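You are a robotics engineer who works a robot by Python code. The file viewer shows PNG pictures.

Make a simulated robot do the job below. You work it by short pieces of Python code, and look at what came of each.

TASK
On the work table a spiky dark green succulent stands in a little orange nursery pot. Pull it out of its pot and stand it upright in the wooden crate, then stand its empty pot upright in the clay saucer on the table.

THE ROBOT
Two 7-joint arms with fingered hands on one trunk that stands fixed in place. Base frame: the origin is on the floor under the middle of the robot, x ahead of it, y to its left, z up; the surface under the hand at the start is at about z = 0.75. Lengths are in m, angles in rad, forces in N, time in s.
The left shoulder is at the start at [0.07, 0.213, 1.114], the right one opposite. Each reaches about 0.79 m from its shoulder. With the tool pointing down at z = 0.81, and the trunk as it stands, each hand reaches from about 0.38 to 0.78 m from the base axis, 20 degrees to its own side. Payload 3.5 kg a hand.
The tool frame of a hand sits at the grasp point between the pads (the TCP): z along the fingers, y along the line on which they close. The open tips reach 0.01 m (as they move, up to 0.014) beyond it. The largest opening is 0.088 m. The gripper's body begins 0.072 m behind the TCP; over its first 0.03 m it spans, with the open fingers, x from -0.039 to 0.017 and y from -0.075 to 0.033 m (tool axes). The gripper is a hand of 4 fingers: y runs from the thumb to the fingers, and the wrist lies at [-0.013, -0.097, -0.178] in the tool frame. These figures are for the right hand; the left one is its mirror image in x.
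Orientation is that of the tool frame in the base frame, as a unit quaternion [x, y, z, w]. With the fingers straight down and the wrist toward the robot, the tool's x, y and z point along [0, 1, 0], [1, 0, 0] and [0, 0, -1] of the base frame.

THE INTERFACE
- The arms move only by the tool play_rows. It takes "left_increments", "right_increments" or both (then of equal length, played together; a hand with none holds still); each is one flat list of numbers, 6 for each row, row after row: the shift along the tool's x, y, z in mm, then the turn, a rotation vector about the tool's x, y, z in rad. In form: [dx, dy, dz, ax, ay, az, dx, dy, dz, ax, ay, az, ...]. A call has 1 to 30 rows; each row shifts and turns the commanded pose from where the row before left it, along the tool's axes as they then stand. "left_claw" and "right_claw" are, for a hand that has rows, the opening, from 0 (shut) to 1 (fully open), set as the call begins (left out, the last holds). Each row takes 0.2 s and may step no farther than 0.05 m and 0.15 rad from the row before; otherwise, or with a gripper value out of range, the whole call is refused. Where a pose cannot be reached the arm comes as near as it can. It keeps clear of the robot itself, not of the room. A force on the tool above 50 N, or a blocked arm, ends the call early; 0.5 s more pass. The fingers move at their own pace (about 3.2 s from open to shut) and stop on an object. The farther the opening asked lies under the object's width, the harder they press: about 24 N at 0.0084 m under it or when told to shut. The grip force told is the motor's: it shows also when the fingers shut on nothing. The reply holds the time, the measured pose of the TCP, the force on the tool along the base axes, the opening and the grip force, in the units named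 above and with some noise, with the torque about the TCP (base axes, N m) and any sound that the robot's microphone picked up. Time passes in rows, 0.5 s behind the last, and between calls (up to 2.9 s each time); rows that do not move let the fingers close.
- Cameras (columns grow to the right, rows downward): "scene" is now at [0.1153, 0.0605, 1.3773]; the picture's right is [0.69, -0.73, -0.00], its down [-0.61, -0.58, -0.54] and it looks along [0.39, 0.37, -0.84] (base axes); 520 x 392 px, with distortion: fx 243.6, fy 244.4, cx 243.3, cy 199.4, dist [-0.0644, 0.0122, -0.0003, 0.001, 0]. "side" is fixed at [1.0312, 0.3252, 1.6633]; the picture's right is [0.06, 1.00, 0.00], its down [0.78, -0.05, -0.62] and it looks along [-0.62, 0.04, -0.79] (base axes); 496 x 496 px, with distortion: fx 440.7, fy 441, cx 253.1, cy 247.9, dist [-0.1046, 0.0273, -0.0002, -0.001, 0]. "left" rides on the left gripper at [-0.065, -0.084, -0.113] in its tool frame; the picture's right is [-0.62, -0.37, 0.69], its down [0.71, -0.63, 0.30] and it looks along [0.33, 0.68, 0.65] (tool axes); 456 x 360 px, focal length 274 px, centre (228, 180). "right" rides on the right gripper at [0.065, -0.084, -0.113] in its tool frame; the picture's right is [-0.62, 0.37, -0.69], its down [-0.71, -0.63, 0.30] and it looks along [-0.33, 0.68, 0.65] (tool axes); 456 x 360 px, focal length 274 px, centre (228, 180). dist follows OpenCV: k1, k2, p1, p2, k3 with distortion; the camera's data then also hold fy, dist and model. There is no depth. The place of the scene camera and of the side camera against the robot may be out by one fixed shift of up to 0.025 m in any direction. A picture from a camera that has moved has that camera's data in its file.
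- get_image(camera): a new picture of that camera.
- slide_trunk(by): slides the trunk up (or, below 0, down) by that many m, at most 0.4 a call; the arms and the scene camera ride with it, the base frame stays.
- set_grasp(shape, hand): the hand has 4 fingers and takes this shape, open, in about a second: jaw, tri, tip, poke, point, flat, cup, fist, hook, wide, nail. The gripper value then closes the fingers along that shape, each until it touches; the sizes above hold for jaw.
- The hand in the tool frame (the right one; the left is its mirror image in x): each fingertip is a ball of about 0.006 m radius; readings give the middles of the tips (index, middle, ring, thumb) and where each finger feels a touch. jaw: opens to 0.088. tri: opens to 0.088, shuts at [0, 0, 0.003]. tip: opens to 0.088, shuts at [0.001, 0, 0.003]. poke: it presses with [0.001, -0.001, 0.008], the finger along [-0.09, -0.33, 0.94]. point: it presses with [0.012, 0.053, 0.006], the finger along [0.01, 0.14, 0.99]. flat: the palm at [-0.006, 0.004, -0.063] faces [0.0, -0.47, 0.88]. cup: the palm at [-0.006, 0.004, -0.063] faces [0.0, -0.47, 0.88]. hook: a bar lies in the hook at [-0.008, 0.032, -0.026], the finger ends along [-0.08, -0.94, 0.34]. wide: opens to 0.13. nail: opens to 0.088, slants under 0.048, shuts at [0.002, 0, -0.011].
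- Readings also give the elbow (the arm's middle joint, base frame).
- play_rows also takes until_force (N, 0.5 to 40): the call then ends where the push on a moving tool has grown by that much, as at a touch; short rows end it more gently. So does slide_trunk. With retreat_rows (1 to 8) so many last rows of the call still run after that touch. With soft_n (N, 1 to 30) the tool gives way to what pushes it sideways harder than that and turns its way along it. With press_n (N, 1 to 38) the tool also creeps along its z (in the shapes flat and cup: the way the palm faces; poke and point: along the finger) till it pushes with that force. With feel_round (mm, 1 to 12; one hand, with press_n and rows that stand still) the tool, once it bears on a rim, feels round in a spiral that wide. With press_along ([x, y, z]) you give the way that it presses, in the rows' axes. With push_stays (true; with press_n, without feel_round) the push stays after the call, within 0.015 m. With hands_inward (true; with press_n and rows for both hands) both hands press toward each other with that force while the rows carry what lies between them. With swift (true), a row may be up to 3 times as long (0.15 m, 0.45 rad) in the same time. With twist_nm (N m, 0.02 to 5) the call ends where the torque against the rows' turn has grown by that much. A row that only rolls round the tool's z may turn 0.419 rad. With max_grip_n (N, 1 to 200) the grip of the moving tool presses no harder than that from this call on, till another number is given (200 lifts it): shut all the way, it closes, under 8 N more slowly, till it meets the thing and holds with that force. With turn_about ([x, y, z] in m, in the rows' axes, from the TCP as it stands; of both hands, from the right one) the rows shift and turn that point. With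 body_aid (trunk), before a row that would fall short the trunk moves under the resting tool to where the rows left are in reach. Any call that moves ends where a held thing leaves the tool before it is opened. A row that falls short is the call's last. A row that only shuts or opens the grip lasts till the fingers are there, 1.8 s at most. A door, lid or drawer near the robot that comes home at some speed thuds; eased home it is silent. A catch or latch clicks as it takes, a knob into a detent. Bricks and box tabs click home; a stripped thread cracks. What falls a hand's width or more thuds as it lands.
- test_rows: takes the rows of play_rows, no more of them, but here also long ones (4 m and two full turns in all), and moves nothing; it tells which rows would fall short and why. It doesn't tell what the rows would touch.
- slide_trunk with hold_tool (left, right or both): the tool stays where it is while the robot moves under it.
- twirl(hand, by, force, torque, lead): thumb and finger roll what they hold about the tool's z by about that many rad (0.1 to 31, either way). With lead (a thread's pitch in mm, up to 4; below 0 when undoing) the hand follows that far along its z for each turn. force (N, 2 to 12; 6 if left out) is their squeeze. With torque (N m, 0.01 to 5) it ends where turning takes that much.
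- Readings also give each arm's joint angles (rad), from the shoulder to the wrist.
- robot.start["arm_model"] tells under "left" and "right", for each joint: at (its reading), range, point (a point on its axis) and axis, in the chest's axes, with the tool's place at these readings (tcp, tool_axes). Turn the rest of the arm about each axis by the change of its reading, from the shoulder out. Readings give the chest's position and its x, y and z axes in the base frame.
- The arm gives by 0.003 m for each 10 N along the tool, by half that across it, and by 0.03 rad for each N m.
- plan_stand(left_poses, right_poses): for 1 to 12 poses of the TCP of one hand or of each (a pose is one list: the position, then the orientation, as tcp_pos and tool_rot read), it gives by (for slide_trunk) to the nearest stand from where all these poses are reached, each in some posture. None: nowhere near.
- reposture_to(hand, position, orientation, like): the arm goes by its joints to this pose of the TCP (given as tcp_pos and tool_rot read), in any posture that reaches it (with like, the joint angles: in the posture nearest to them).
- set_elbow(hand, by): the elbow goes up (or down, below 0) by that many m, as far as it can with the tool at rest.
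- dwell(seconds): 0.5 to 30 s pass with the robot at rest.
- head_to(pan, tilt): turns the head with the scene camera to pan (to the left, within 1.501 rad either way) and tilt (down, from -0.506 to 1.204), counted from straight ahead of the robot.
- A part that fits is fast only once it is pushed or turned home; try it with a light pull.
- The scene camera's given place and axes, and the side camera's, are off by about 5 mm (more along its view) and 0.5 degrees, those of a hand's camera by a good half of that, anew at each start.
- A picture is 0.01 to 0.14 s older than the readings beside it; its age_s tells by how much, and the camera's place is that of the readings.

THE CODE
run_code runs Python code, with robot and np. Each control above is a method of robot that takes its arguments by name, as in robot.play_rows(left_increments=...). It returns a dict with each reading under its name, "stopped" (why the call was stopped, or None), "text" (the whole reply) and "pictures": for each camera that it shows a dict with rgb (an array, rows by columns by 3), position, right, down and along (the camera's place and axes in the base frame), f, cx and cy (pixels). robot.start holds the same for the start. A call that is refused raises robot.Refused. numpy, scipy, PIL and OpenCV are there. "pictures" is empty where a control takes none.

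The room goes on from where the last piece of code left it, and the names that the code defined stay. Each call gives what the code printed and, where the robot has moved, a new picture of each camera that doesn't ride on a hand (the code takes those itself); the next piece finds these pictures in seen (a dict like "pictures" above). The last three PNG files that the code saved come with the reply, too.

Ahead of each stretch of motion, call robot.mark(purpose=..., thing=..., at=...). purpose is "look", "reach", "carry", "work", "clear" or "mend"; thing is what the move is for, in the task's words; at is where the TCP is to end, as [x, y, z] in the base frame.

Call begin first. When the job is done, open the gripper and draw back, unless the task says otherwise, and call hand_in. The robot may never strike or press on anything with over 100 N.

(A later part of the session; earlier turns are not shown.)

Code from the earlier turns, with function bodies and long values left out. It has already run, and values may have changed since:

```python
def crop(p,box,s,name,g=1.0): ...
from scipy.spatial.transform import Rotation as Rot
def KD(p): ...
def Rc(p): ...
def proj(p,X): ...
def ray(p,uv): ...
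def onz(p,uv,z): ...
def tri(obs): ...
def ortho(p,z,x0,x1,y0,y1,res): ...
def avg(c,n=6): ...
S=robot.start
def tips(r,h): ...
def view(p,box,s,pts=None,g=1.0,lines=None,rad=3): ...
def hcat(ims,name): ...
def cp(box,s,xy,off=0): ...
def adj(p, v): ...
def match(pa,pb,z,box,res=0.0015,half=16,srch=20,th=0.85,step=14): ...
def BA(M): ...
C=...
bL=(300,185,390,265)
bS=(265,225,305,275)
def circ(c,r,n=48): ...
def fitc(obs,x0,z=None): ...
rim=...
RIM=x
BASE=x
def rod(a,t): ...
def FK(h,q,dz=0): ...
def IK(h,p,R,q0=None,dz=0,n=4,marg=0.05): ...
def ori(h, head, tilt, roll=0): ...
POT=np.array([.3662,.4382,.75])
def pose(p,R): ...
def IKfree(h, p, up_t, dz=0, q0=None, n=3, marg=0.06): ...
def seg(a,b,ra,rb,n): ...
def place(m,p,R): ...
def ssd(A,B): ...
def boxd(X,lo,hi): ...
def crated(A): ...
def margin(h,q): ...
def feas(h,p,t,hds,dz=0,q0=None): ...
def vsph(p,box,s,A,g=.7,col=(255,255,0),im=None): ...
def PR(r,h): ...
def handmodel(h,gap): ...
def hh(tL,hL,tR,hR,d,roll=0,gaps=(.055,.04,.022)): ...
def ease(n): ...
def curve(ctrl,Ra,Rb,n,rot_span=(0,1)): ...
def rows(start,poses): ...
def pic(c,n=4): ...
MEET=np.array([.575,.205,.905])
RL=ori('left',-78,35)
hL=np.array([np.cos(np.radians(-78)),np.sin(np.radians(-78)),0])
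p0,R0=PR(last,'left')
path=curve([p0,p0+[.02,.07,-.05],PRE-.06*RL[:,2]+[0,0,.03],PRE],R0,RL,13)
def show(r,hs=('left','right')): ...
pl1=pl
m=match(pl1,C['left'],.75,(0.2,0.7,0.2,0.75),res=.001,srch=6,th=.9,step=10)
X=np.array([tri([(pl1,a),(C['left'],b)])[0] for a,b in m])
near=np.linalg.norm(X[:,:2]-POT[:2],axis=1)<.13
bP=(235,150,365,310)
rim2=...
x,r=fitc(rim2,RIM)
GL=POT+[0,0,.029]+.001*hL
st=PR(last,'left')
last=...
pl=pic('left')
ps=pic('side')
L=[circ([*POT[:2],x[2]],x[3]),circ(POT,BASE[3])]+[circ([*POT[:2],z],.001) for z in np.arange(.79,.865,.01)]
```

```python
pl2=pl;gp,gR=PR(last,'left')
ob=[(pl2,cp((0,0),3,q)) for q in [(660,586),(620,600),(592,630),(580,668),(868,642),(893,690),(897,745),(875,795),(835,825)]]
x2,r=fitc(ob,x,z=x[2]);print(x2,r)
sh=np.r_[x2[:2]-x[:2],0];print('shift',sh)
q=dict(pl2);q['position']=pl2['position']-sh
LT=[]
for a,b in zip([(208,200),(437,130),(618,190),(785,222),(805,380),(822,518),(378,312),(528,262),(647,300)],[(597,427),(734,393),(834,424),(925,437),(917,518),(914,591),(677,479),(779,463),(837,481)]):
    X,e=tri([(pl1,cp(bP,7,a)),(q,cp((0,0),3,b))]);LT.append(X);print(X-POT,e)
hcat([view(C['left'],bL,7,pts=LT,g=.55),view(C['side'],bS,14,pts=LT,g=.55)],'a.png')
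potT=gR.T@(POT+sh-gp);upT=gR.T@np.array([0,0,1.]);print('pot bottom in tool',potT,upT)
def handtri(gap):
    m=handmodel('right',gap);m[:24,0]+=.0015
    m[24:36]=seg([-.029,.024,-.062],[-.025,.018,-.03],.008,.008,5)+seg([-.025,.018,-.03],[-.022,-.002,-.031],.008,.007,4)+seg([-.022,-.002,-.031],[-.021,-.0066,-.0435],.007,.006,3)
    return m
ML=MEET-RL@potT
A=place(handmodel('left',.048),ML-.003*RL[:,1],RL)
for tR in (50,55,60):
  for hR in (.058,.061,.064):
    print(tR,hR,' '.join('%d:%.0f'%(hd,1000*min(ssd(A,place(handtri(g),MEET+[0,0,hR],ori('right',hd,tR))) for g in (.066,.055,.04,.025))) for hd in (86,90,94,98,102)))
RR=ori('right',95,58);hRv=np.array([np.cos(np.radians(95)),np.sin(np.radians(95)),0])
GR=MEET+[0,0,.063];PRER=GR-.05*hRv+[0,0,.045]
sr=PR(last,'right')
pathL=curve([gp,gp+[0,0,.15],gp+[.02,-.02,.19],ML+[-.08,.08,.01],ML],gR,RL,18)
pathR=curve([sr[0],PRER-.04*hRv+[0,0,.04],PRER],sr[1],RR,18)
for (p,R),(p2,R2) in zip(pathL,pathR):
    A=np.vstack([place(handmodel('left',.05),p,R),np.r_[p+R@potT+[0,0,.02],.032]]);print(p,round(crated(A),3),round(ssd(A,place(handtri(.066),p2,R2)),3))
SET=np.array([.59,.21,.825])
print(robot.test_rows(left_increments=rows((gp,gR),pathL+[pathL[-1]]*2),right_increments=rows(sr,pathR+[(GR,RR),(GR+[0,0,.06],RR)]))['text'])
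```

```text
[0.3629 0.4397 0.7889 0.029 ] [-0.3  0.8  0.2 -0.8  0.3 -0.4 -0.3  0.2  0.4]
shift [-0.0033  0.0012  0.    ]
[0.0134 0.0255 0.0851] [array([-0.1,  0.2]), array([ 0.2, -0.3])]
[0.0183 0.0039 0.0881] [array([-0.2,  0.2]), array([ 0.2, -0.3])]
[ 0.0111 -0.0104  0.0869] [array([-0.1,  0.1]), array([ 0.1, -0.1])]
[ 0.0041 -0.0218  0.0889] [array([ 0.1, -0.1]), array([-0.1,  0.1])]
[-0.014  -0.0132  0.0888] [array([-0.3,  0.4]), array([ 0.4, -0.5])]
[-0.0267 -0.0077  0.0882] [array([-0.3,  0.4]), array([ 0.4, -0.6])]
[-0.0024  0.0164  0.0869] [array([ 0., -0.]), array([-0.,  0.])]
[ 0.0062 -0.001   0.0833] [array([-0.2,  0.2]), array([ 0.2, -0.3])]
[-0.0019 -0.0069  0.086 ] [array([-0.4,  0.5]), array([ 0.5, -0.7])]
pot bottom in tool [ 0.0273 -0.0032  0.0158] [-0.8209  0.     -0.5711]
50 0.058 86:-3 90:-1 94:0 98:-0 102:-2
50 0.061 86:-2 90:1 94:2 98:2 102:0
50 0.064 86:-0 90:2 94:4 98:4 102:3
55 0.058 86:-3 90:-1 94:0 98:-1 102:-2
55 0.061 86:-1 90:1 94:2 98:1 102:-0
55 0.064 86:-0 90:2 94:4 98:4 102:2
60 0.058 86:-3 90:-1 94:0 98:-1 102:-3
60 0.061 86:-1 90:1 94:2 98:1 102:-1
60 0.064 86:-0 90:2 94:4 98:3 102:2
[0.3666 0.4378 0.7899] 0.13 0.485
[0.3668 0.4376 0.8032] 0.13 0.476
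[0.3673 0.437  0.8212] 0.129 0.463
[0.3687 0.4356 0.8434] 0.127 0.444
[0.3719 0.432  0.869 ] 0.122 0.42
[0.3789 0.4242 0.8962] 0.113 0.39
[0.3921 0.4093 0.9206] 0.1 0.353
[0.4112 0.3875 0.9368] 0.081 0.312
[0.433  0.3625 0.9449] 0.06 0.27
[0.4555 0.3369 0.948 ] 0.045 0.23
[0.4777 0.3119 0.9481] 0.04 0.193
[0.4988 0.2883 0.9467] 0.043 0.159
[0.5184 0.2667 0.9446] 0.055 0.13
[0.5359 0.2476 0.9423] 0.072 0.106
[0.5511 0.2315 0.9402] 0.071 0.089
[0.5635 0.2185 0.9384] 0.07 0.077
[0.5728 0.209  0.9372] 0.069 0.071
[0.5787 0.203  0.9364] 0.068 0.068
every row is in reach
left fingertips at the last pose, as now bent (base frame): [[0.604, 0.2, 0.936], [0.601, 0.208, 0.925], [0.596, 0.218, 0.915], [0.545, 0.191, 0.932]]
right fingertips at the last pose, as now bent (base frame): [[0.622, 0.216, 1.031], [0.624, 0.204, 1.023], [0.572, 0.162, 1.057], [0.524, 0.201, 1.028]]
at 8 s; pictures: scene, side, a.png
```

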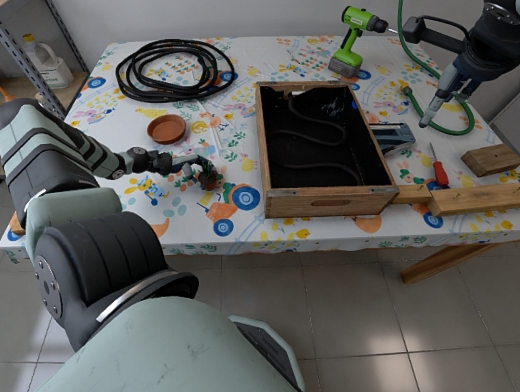

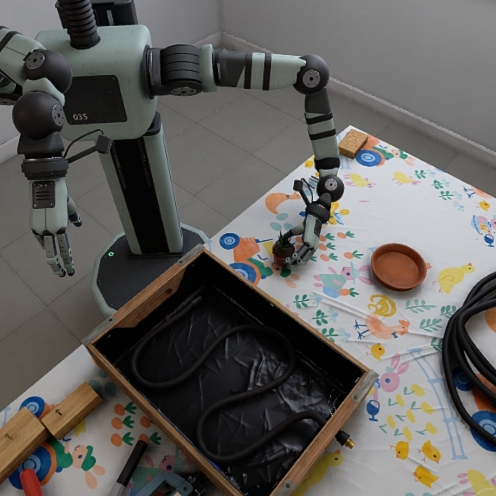

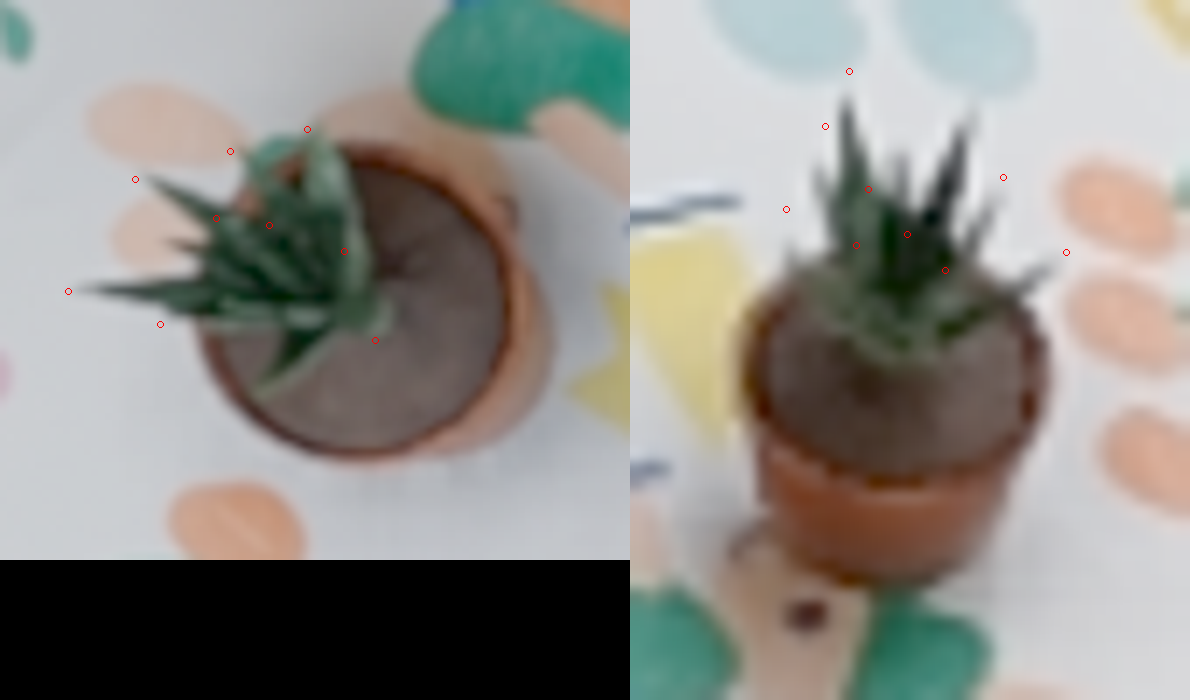

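```python
robot.mark(purpose='carry',thing='nursery pot with the succulent',at=list(map(float,ML)))
last=robot.play_rows(left_increments=rows((gp,gR),pathL),right_increments=rows(sr,pathR),right_claw=0.7);show(last)
pl=pic('left');pr=pic('right');ps=pic('side')
lp,lR=PR(last,'left')
def potlines(b,up):
    Q=Rot.align_vectors([up],[[0,0,1]])[0].as_matrix()
    return [l@Q.T+b for l in [circ([0,0,.0389],.0285),circ([0,0,0],.0211)]+[circ([0,0,z],.001) for z in np.arange(.04,.095,.01)]]
L=potlines(lp+lR@potT,lR@upT);print(lp+lR@potT,lR@upT)
view(pl,(0,0,456,360),3,g=.6,lines=L).save('a.png')
view(pr,(0,0,456,360),3,g=.6,lines=L).save('b.png')
view(ps,(110,190,270,330),7,g=.6,lines=L).save('c.png')
```

```text
t 13.0 stopped None
left_tcp_pos: [0.5792, 0.2005, 0.9333]
left_tool_rot: [0.559, 0.689, -0.291, 0.358]
left_contact_force: [0.7, 0.1, 0.0]
left_wrist_torque: [0.04, -0.02, 0.01]
left_finger_gap: 0.0463
left_finger_force: 10.3
left_shape: jaw
left_fingertips: [[-0.0039, 0.0258, 0.0032], [0.0088, 0.0261, 0.002], [0.0223, 0.022, 0.0001], [-0.0005, -0.0333, 0.0027]]
left_touch: [[-0.0052, 0.0232, 0.003], [0.0092, 0.0221, 0.0021], [0.0206, 0.018, 0.001], [0.0004, -0.0293, 0.0025]]
left_joint angles: [2.258, 0.504, -0.115, 1.789, -0.747, 0.147, 0.115]
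left_elbow: [0.2876, 0.3601, 1.2575]
right_tcp_pos: [0.5785, 0.1545, 1.0141]
right_tool_rot: [0.649, 0.709, 0.188, -0.202]
right_contact_force: [0.0, -0.2, -0.3]
right_wrist_torque: [0.01, 0.01, 0.06]
right_finger_gap: 0.0638
right_finger_force: 0.0
right_shape: tri
right_fingertips: [[0.007, 0.0373, 0.0041], [-0.0068, 0.0369, 0.0027], [-0.0213, -0.0063, -0.0467], [0.0001, -0.0378, 0.003]]
right_joint angles: [2.079, -0.003, 1.138, 1.342, 0.625, -0.012, 0.065]
right_elbow: [0.3345, -0.1839, 1.2454]
left joints allow a turn about the tool's z of: [1.222, -2.967]
right joints allow a turn about the tool's z of: [0.524, -1.745]
chest position: [0.0041, 0.0008, 1.113]
[0.5755 0.2025 0.9019] [ 0.0016 -0.0037  1.    ]
at 13 s; pictures: scene, side, a.png, b.png, c.png
```

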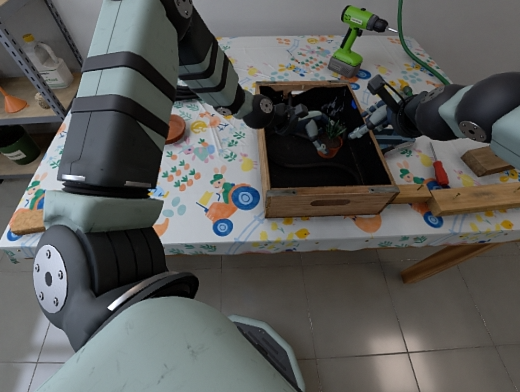

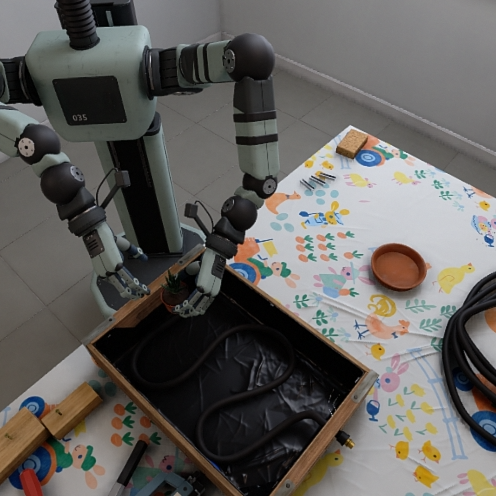

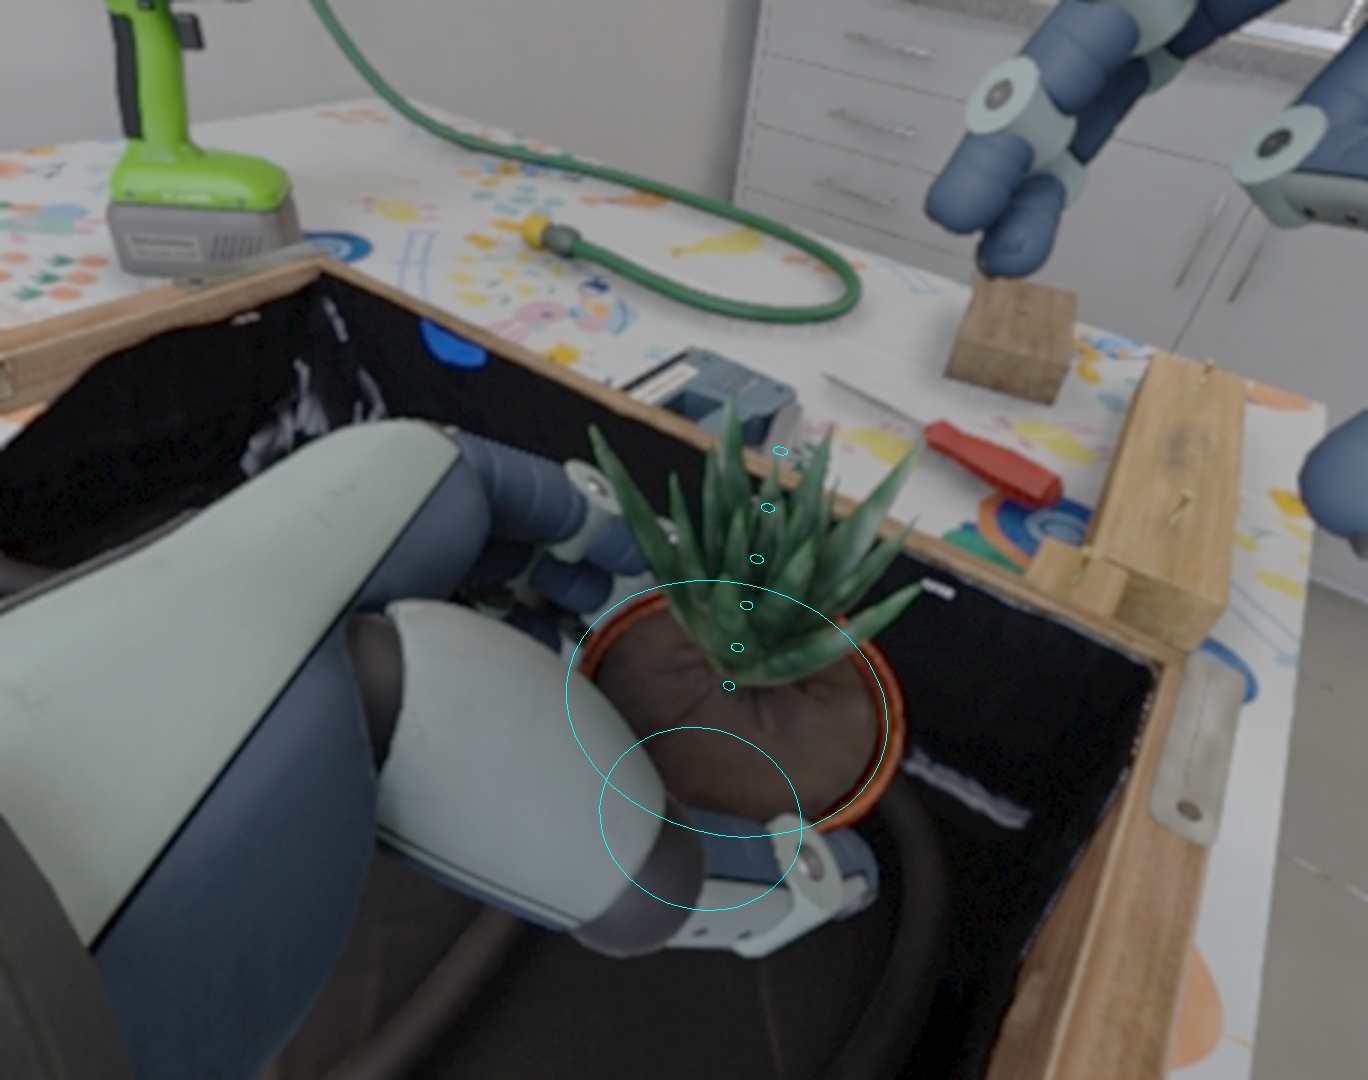

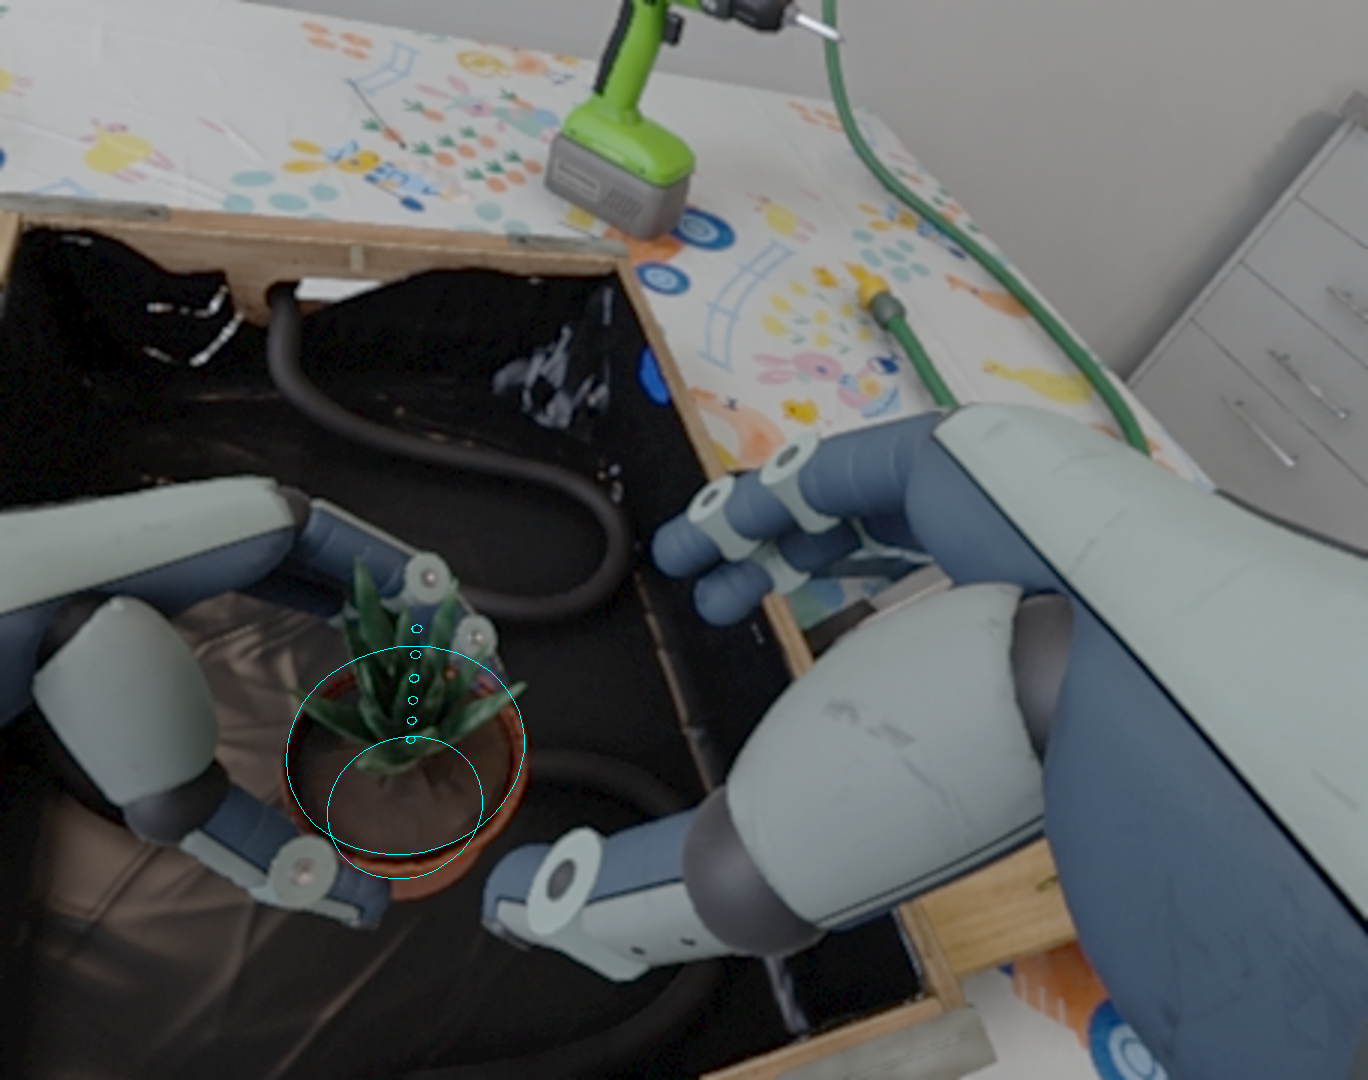

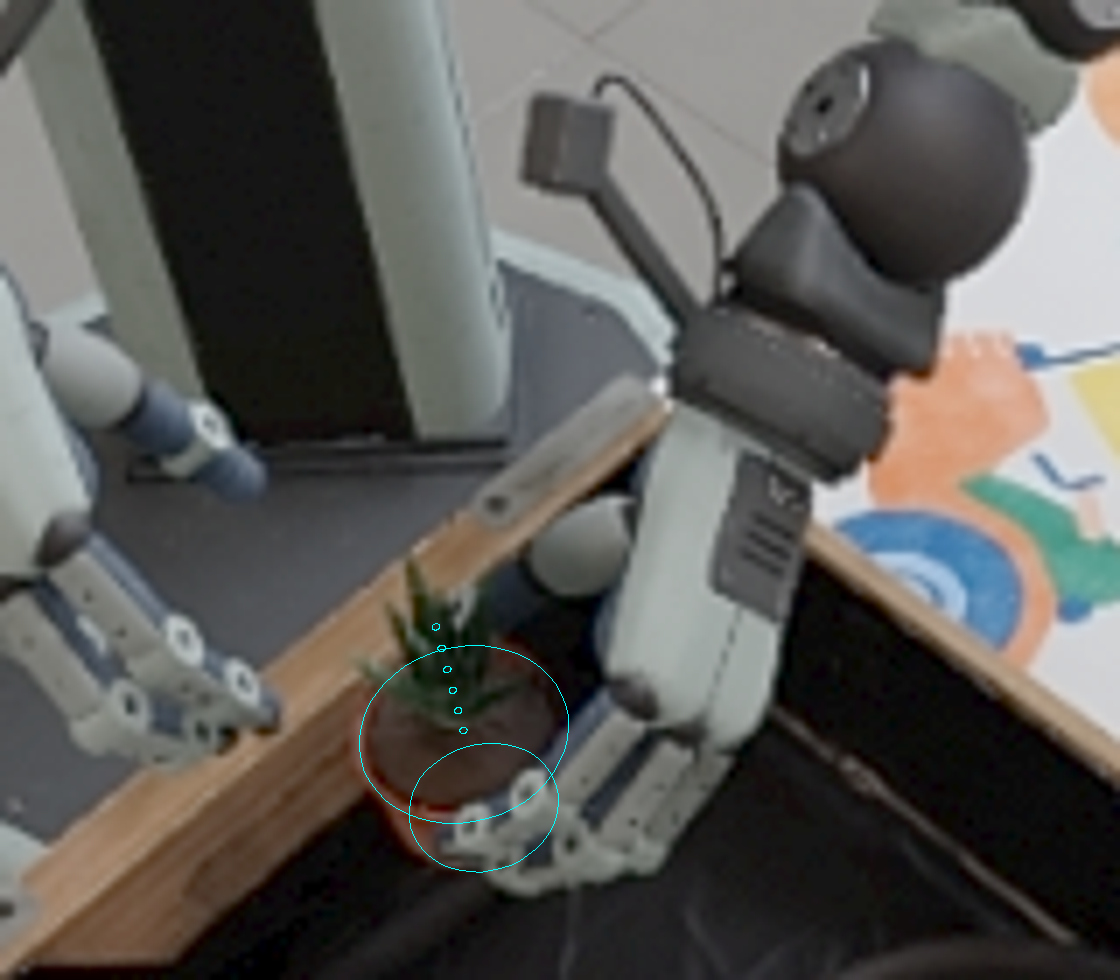

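```python
MNT={}
for h in('left','right'):
    p,R=PR(S,h);MNT[h]=(R.T@(C[h]['position']-p),R.T@Rc(C[h]).T)
def toolfrom(pc,h):
    R=Rc(pc).T@MNT[h][1].T;return pc['position']-R@MNT[h][0],R
print('pl1',toolfrom(pl1,'left')[0]);print('pl2',toolfrom(pl2,'left')[0],gp)
print('now L',toolfrom(pl,'left')[0],lp,'R',toolfrom(pr,'right')[0],last['right_tcp_pos'])
pl3=pl;pr3=pr;ps3=ps
pl=pic('left');pr=pic('right');ps=pic('side');pc=pic('scene')
print('again L',toolfrom(pl,'left')[0],'R',toolfrom(pr,'right')[0])
r=robot.get_image(camera='left');print(r.keys())
r=robot.test_rows(left_increments=[0]*6,right_increments=[0]*6);print(r['text'])
TLn=tips(last,'left');TRn=tips(last,'right');print(TLn,TRn)
view(pl,(150,0,456,340),3.5,g=.6,pts=np.vstack([TLn,TRn])).save('a.png')
view(pr,(60,150,270,340),6,g=.6,pts=np.vstack([TLn,TRn])).save('b.png')
hcat([view(ps,(110,230,230,330),7,g=.6,pts=np.vstack([TLn,TRn])),view(pc,(290,95,400,175),8,g=.6,pts=np.vstack([TLn,TRn]))],'c.png')
```

```text
pl1 [0.3567 0.4784 0.8143]
pl2 [0.3658 0.4391 0.781 ] [0.3666 0.4378 0.7814]
now L [0.5781 0.2001 0.9337] [0.5792 0.2005 0.9333] R [0.5767 0.153  1.0134] [0.5785, 0.1545, 1.0141]
again L [0.5781 0.2001 0.9337] R [0.5767 0.153  1.0134]
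dict_keys(['stopped', 'text', 'taken', 'pictures'])
every row is in reach
left fingertips at the last pose, as now bent (base frame): [[0.603, 0.201, 0.935], [0.601, 0.208, 0.925], [0.595, 0.218, 0.915], [0.545, 0.191, 0.932]]
right fingertips at the last pose, as now bent (base frame): [[0.614, 0.166, 1.014], [0.615, 0.153, 1.008], [0.576, 0.111, 1.042], [0.541, 0.153, 1.011]]
[[0.6054 0.2011 0.9346]
 [0.604  0.2092 0.9249]
 [0.5981 0.2175 0.915 ]
 [0.5471 0.1912 0.9322]] [[0.615  0.1658 1.0145]
 [0.6157 0.1534 1.0084]
 [0.5758 0.1113 1.0424]
 [0.5407 0.1529 1.0114]]
at 13 s; pictures: scene, side, a.png, b.png, c.png
```

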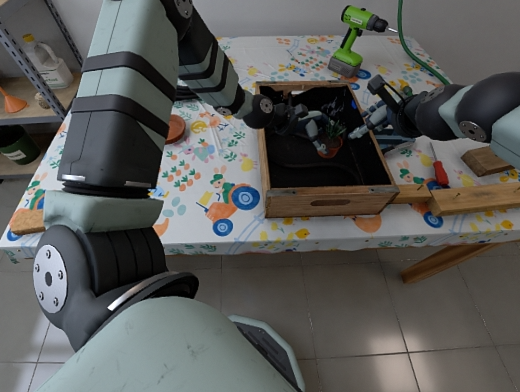

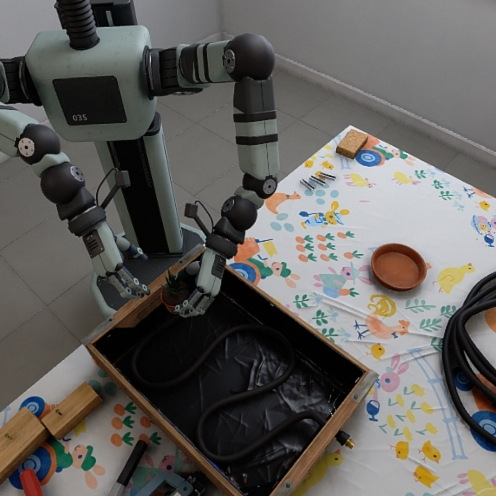

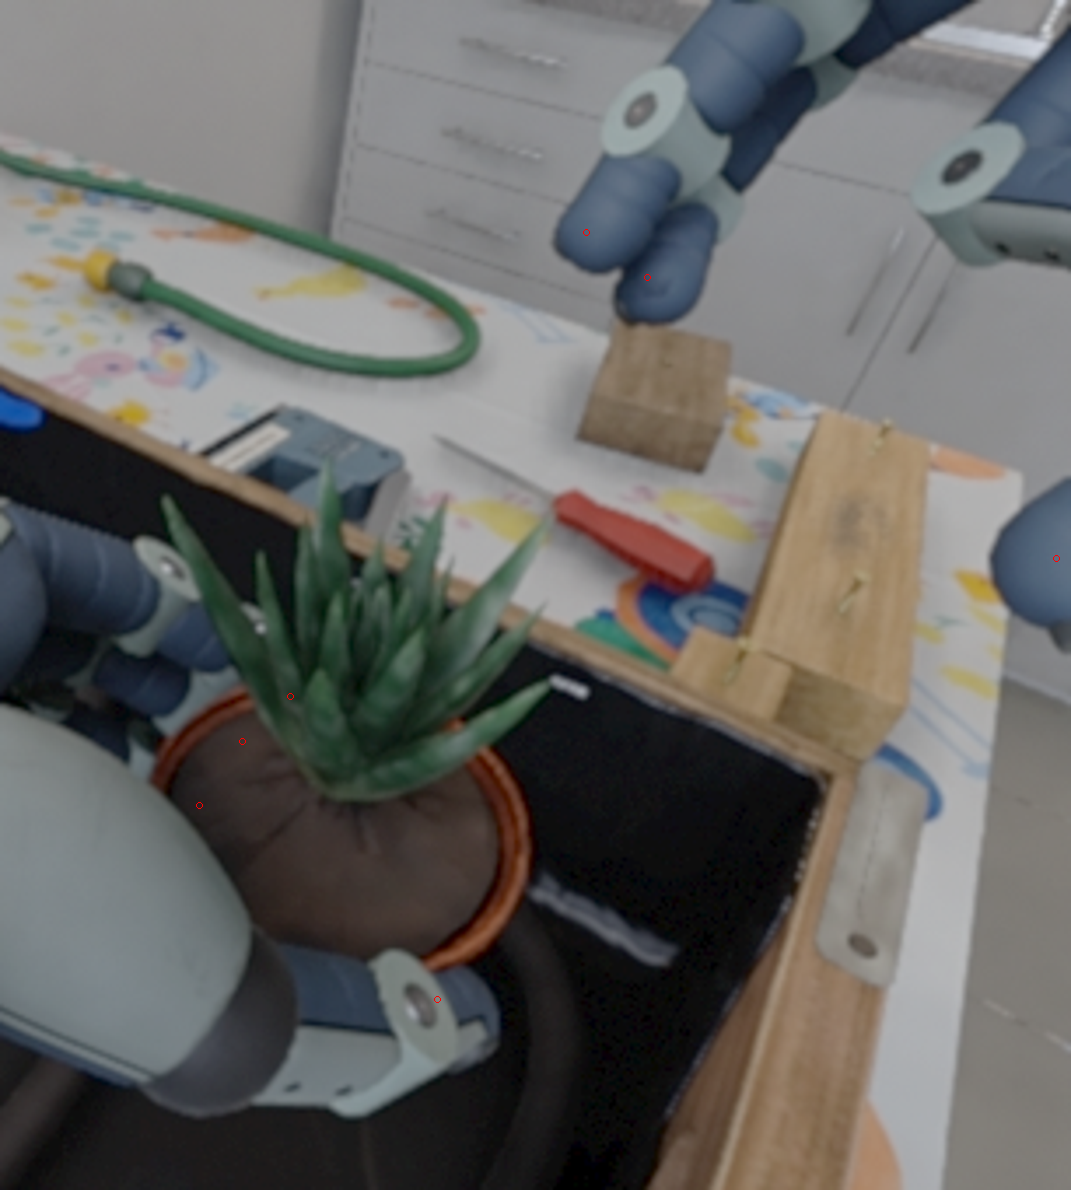

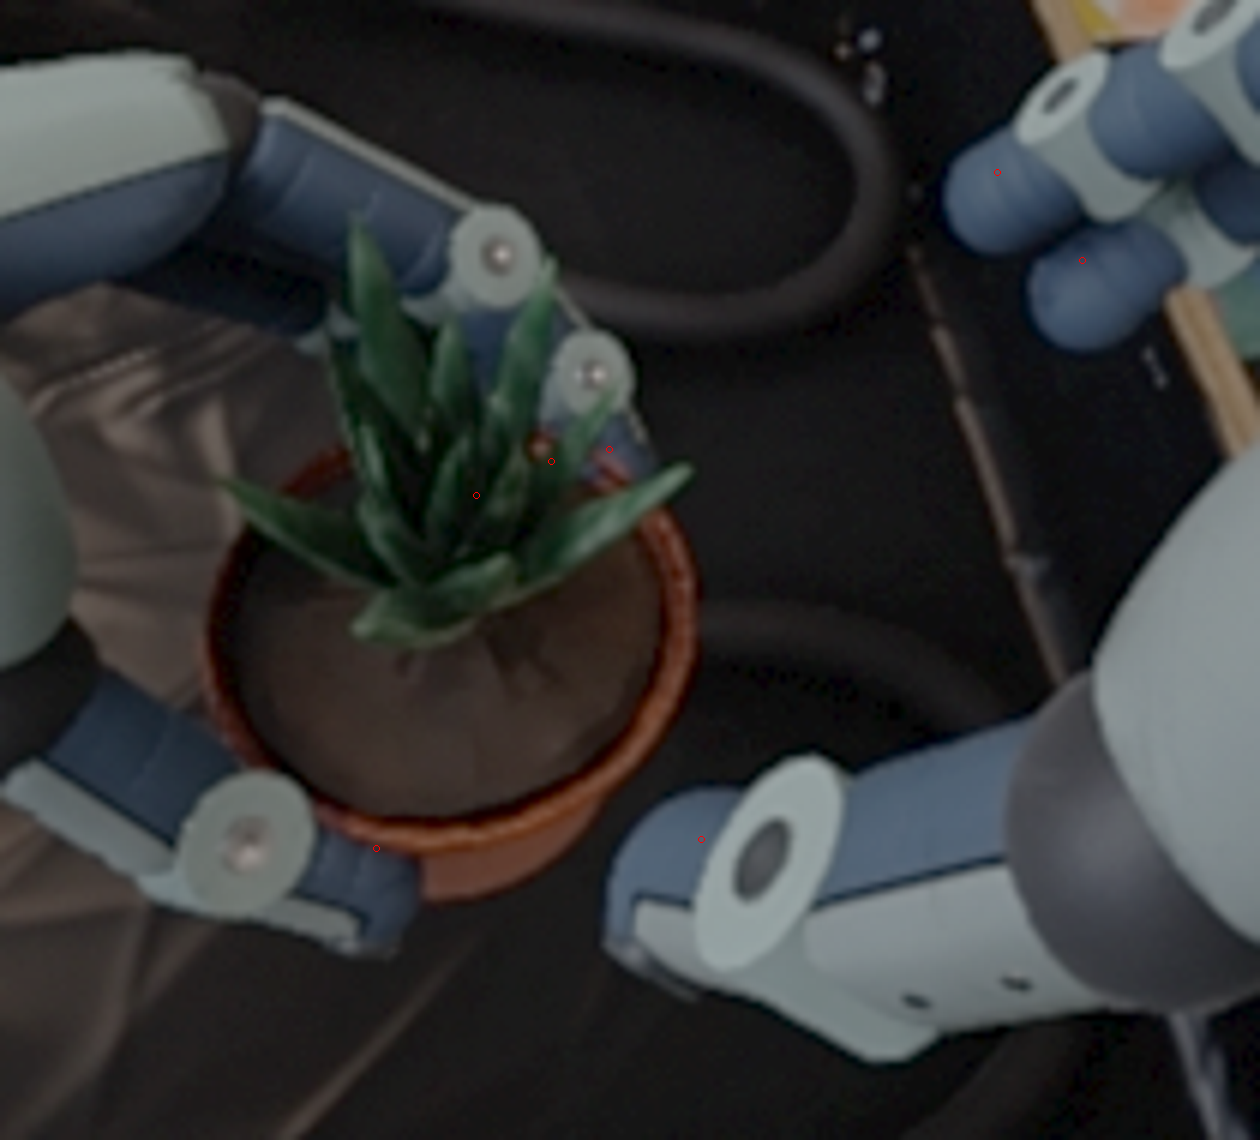

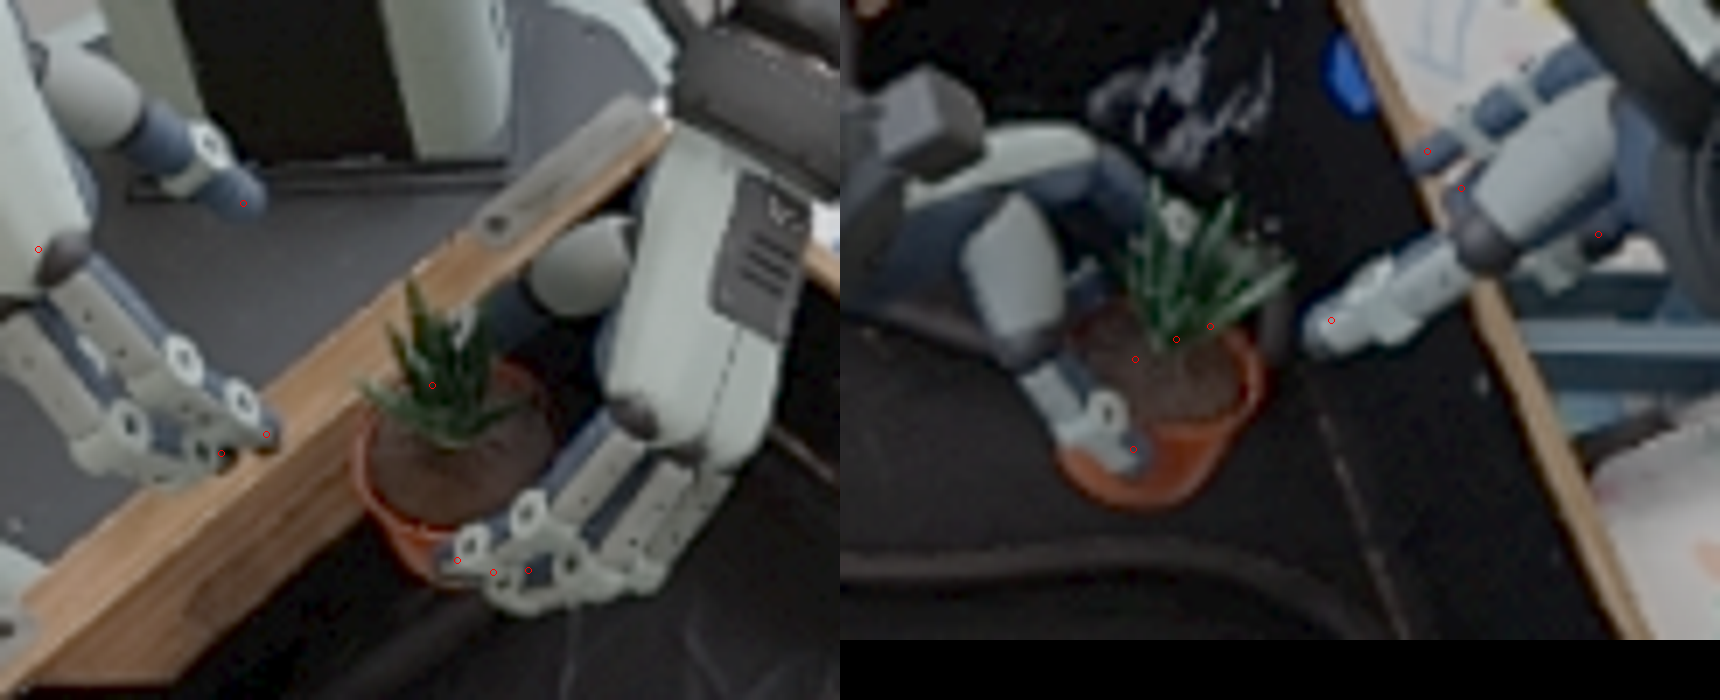

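```python
def camat(pc,h,p,R):
    q=dict(pc);q['position']=p+R@MNT[h][0];q['right'],q['down'],q['along']=(R@MNT[h][1]).T;return q
fl=lambda q:cp((150,0),3.5,q);fr=lambda q:cp((60,150),6,q)
pairs={'idxPIP':((171,568),(497,254)),'idxDIP':((260,628),(591,373)),'thIP':((421,1005),(247,847)),'A':((165,494),(357,212)),'B':((330,456),(551,254)),'C':((445,497),(618,385)),'D':((552,510),(694,462)),'F':((556,676),(362,622)),'RidxDIP':((640,109),(1060,95))}
for name,a,b,rt in [('cam',pl,pr,toolfrom(pr,'right')),('tcp',camat(pl,'left',lp,lR),camat(pr,'right',*PR(last,'right')),PR(last,'right'))]:
    ob=[(a,fl(q)) for q in [(240,690),(190,716),(158,755),(480,738),(520,790),(533,850),(515,910),(470,955)]]+[(b,fr(q)) for q in [(330,447),(270,490),(215,590),(205,660),(230,750),(340,833),(430,848),(540,825),(640,750),(695,650),(697,570),(672,510)]]
    xx,r=fitc(ob,[.575,.2,.94,.0285]);print(name,xx,r,'rel right',xx[:3]-rt[0])
    for k,(u,w) in pairs.items():
        X,e=tri([(a,fl(u)),(b,fr(w))]);print('  ',k,X-xx[:3],e)
    if name=='tcp':XT=xx
```

```text
cam [0.5734 0.2002 0.9416 0.0294] [ 0.2  0.6  0.4  0.6  0.3 -0.5 -1.1 -1.3 -0.8 -0.3 -0.5  0.1  0.9  0.9
  0.8  0.6 -0.1 -0.  -0.1 -0.4] rel right [-0.0033  0.0472 -0.0718]
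   idxPIP [0.0334 0.0227 0.0206] [array([1. , 1.2]), array([-0.2, -1.1])]
   idxDIP [0.034  0.0068 0.0066] [array([1.1, 1.5]), array([-0.1, -1.3])]
   thIP [-0.0359 -0.001   0.0062] [array([1.7, 2.8]), array([ 0.7, -2.1])]
   A [0.0122 0.0263 0.0475] [array([1.9, 2.2]), array([-0.4, -1.8])]
   B [0.0185 0.0048 0.0499] [array([0.5, 0.7]), array([-0.1, -0.6])]
   C [ 0.0112 -0.0099  0.0474] [array([1.6, 2.1]), array([-0.1, -1.8])]
   D [ 0.0071 -0.0225  0.0485] [array([0.8, 1.1]), array([ 0., -1.])]
   F [-0.0258 -0.0083  0.0508] [array([1.3, 1.7]), array([ 0.2, -1.3])]
   RidxDIP [ 0.0414 -0.0371  0.0883] [array([0.9, 1.3]), array([-0.2, -1.1])]
tcp [0.5744 0.2012 0.9427 0.029 ] [-0.9 -0.3 -0.1  0.1  0.2 -0.1 -0.4 -0.4  0.2  0.5 -0.2  0.   0.5  0.2
  0.1 -0.1 -0.5  0.1  0.5  0.5] rel right [-0.0041  0.0467 -0.0714]
   idxPIP [0.0341 0.0228 0.0195] [array([-0.1, -0.1]), array([0. , 0.1])]
   idxDIP [0.0346 0.0068 0.0057] [array([0.2, 0.3]), array([-0. , -0.2])]
   thIP [-0.0358 -0.0008  0.0063] [array([0.6, 1.1]), array([ 0.2, -0.8])]
   A [0.0129 0.0263 0.0465] [array([0.5, 0.5]), array([-0.1, -0.4])]
   B [0.0191 0.0048 0.0489] [array([-0.6, -0.8]), array([0.1, 0.7])]
   C [ 0.0116 -0.0098  0.0466] [array([0.5, 0.6]), array([-0. , -0.5])]
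   D [ 0.0074 -0.0224  0.0477] [array([-0.2, -0.3]), array([-0. ,  0.3])]
   F [-0.0256 -0.0081  0.0502] [array([-0.1, -0.2]), array([-0. ,  0.2])]
   RidxDIP [ 0.0421 -0.0372  0.0873] [array([-0.1, -0.1]), array([0. , 0.1])]
at 13 s; pictures: none, as the robot has not moved
```

```python
RIMC=XT[:3].copy()
potT=lR.T@(RIMC-lR@upT*.0389-lp);print(potT)
GR=RIMC+[0,0,.023]-.002*hRv+.0015*RR[:,1]
sr=PR(last,'right')
pathR=curve([sr[0],GR-.028*hRv+[0,0,.012],GR],sr[1],RR,8)
print(robot.test_rows(right_increments=rows(sr,pathR))['text'])
robot.mark(purpose='reach',thing='succulent',at=list(map(float,GR)))
last=robot.play_rows(right_increments=rows(sr,pathR));show(last);print(GR)
def hpics():
    return camat(pic('left'),'left',*PR(last,'left')),camat(pic('right'),'right',*PR(last,'right')),pic('side')
pl,pr,ps=hpics()
view(pl,(120,40,400,340),3.5,g=.6).save('a.png')
view(pr,(60,40,340,340),3.5,g=.6).save('b.png')
view(ps,(110,190,270,330),7,g=.6).save('c.png')
```

```text
[ 0.0252 -0.0046  0.0154]
every row is in reach
right fingertips at the last pose, as now bent (base frame): [[0.612, 0.211, 0.966], [0.612, 0.198, 0.959], [0.573, 0.156, 0.994], [0.539, 0.198, 0.963]]
t 14.9 stopped None
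left_tcp_pos: [0.5792, 0.2005, 0.933]
left_tool_rot: [0.56, 0.688, -0.292, 0.357]
left_contact_force: [0.4, 0.4, -1.1]
left_wrist_torque: [-0.03, 0.02, 0.03]
left_finger_gap: 0.0463
left_finger_force: 9.9
left_shape: jaw
left_fingertips: [[-0.0039, 0.0258, 0.0032], [0.0088, 0.0261, 0.002], [0.0223, 0.022, 0.0001], [-0.0005, -0.0333, 0.0027]]
left_touch: [[-0.0055, 0.0227, 0.0028], [0.0096, 0.0206, 0.0031], [0.0215, 0.0176, 0.0016], [-0.0017, -0.0288, 0.0036]]
left_joint angles: [2.258, 0.504, -0.115, 1.789, -0.747, 0.148, 0.115]
left_elbow: [0.2869, 0.3592, 1.2558]
right_tcp_pos: [0.5744, 0.1985, 0.9651]
right_tool_rot: [0.65, 0.708, 0.187, -0.205]
right_contact_force: [0.4, -0.2, 0.5]
right_wrist_torque: [0.02, -0.03, -0.01]
right_finger_gap: 0.0638
right_finger_force: 0.1
right_shape: tri
right_fingertips: [[0.007, 0.0373, 0.0041], [-0.0068, 0.0369, 0.0027], [-0.0213, -0.0063, -0.0467], [0.0001, -0.0378, 0.003]]
right_joint angles: [1.974, -0.157, 1.101, 1.211, 0.59, 0.037, 0.08]
right_elbow: [0.3379, -0.1412, 1.2148]
right joints allow a turn about the tool's z of: [0.349, -1.571]
chest position: [0.0042, 0.0012, 1.113]
[0.5761 0.1993 0.9657]
at 15 s; pictures: scene, side, a.png, b.png, c.png
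```

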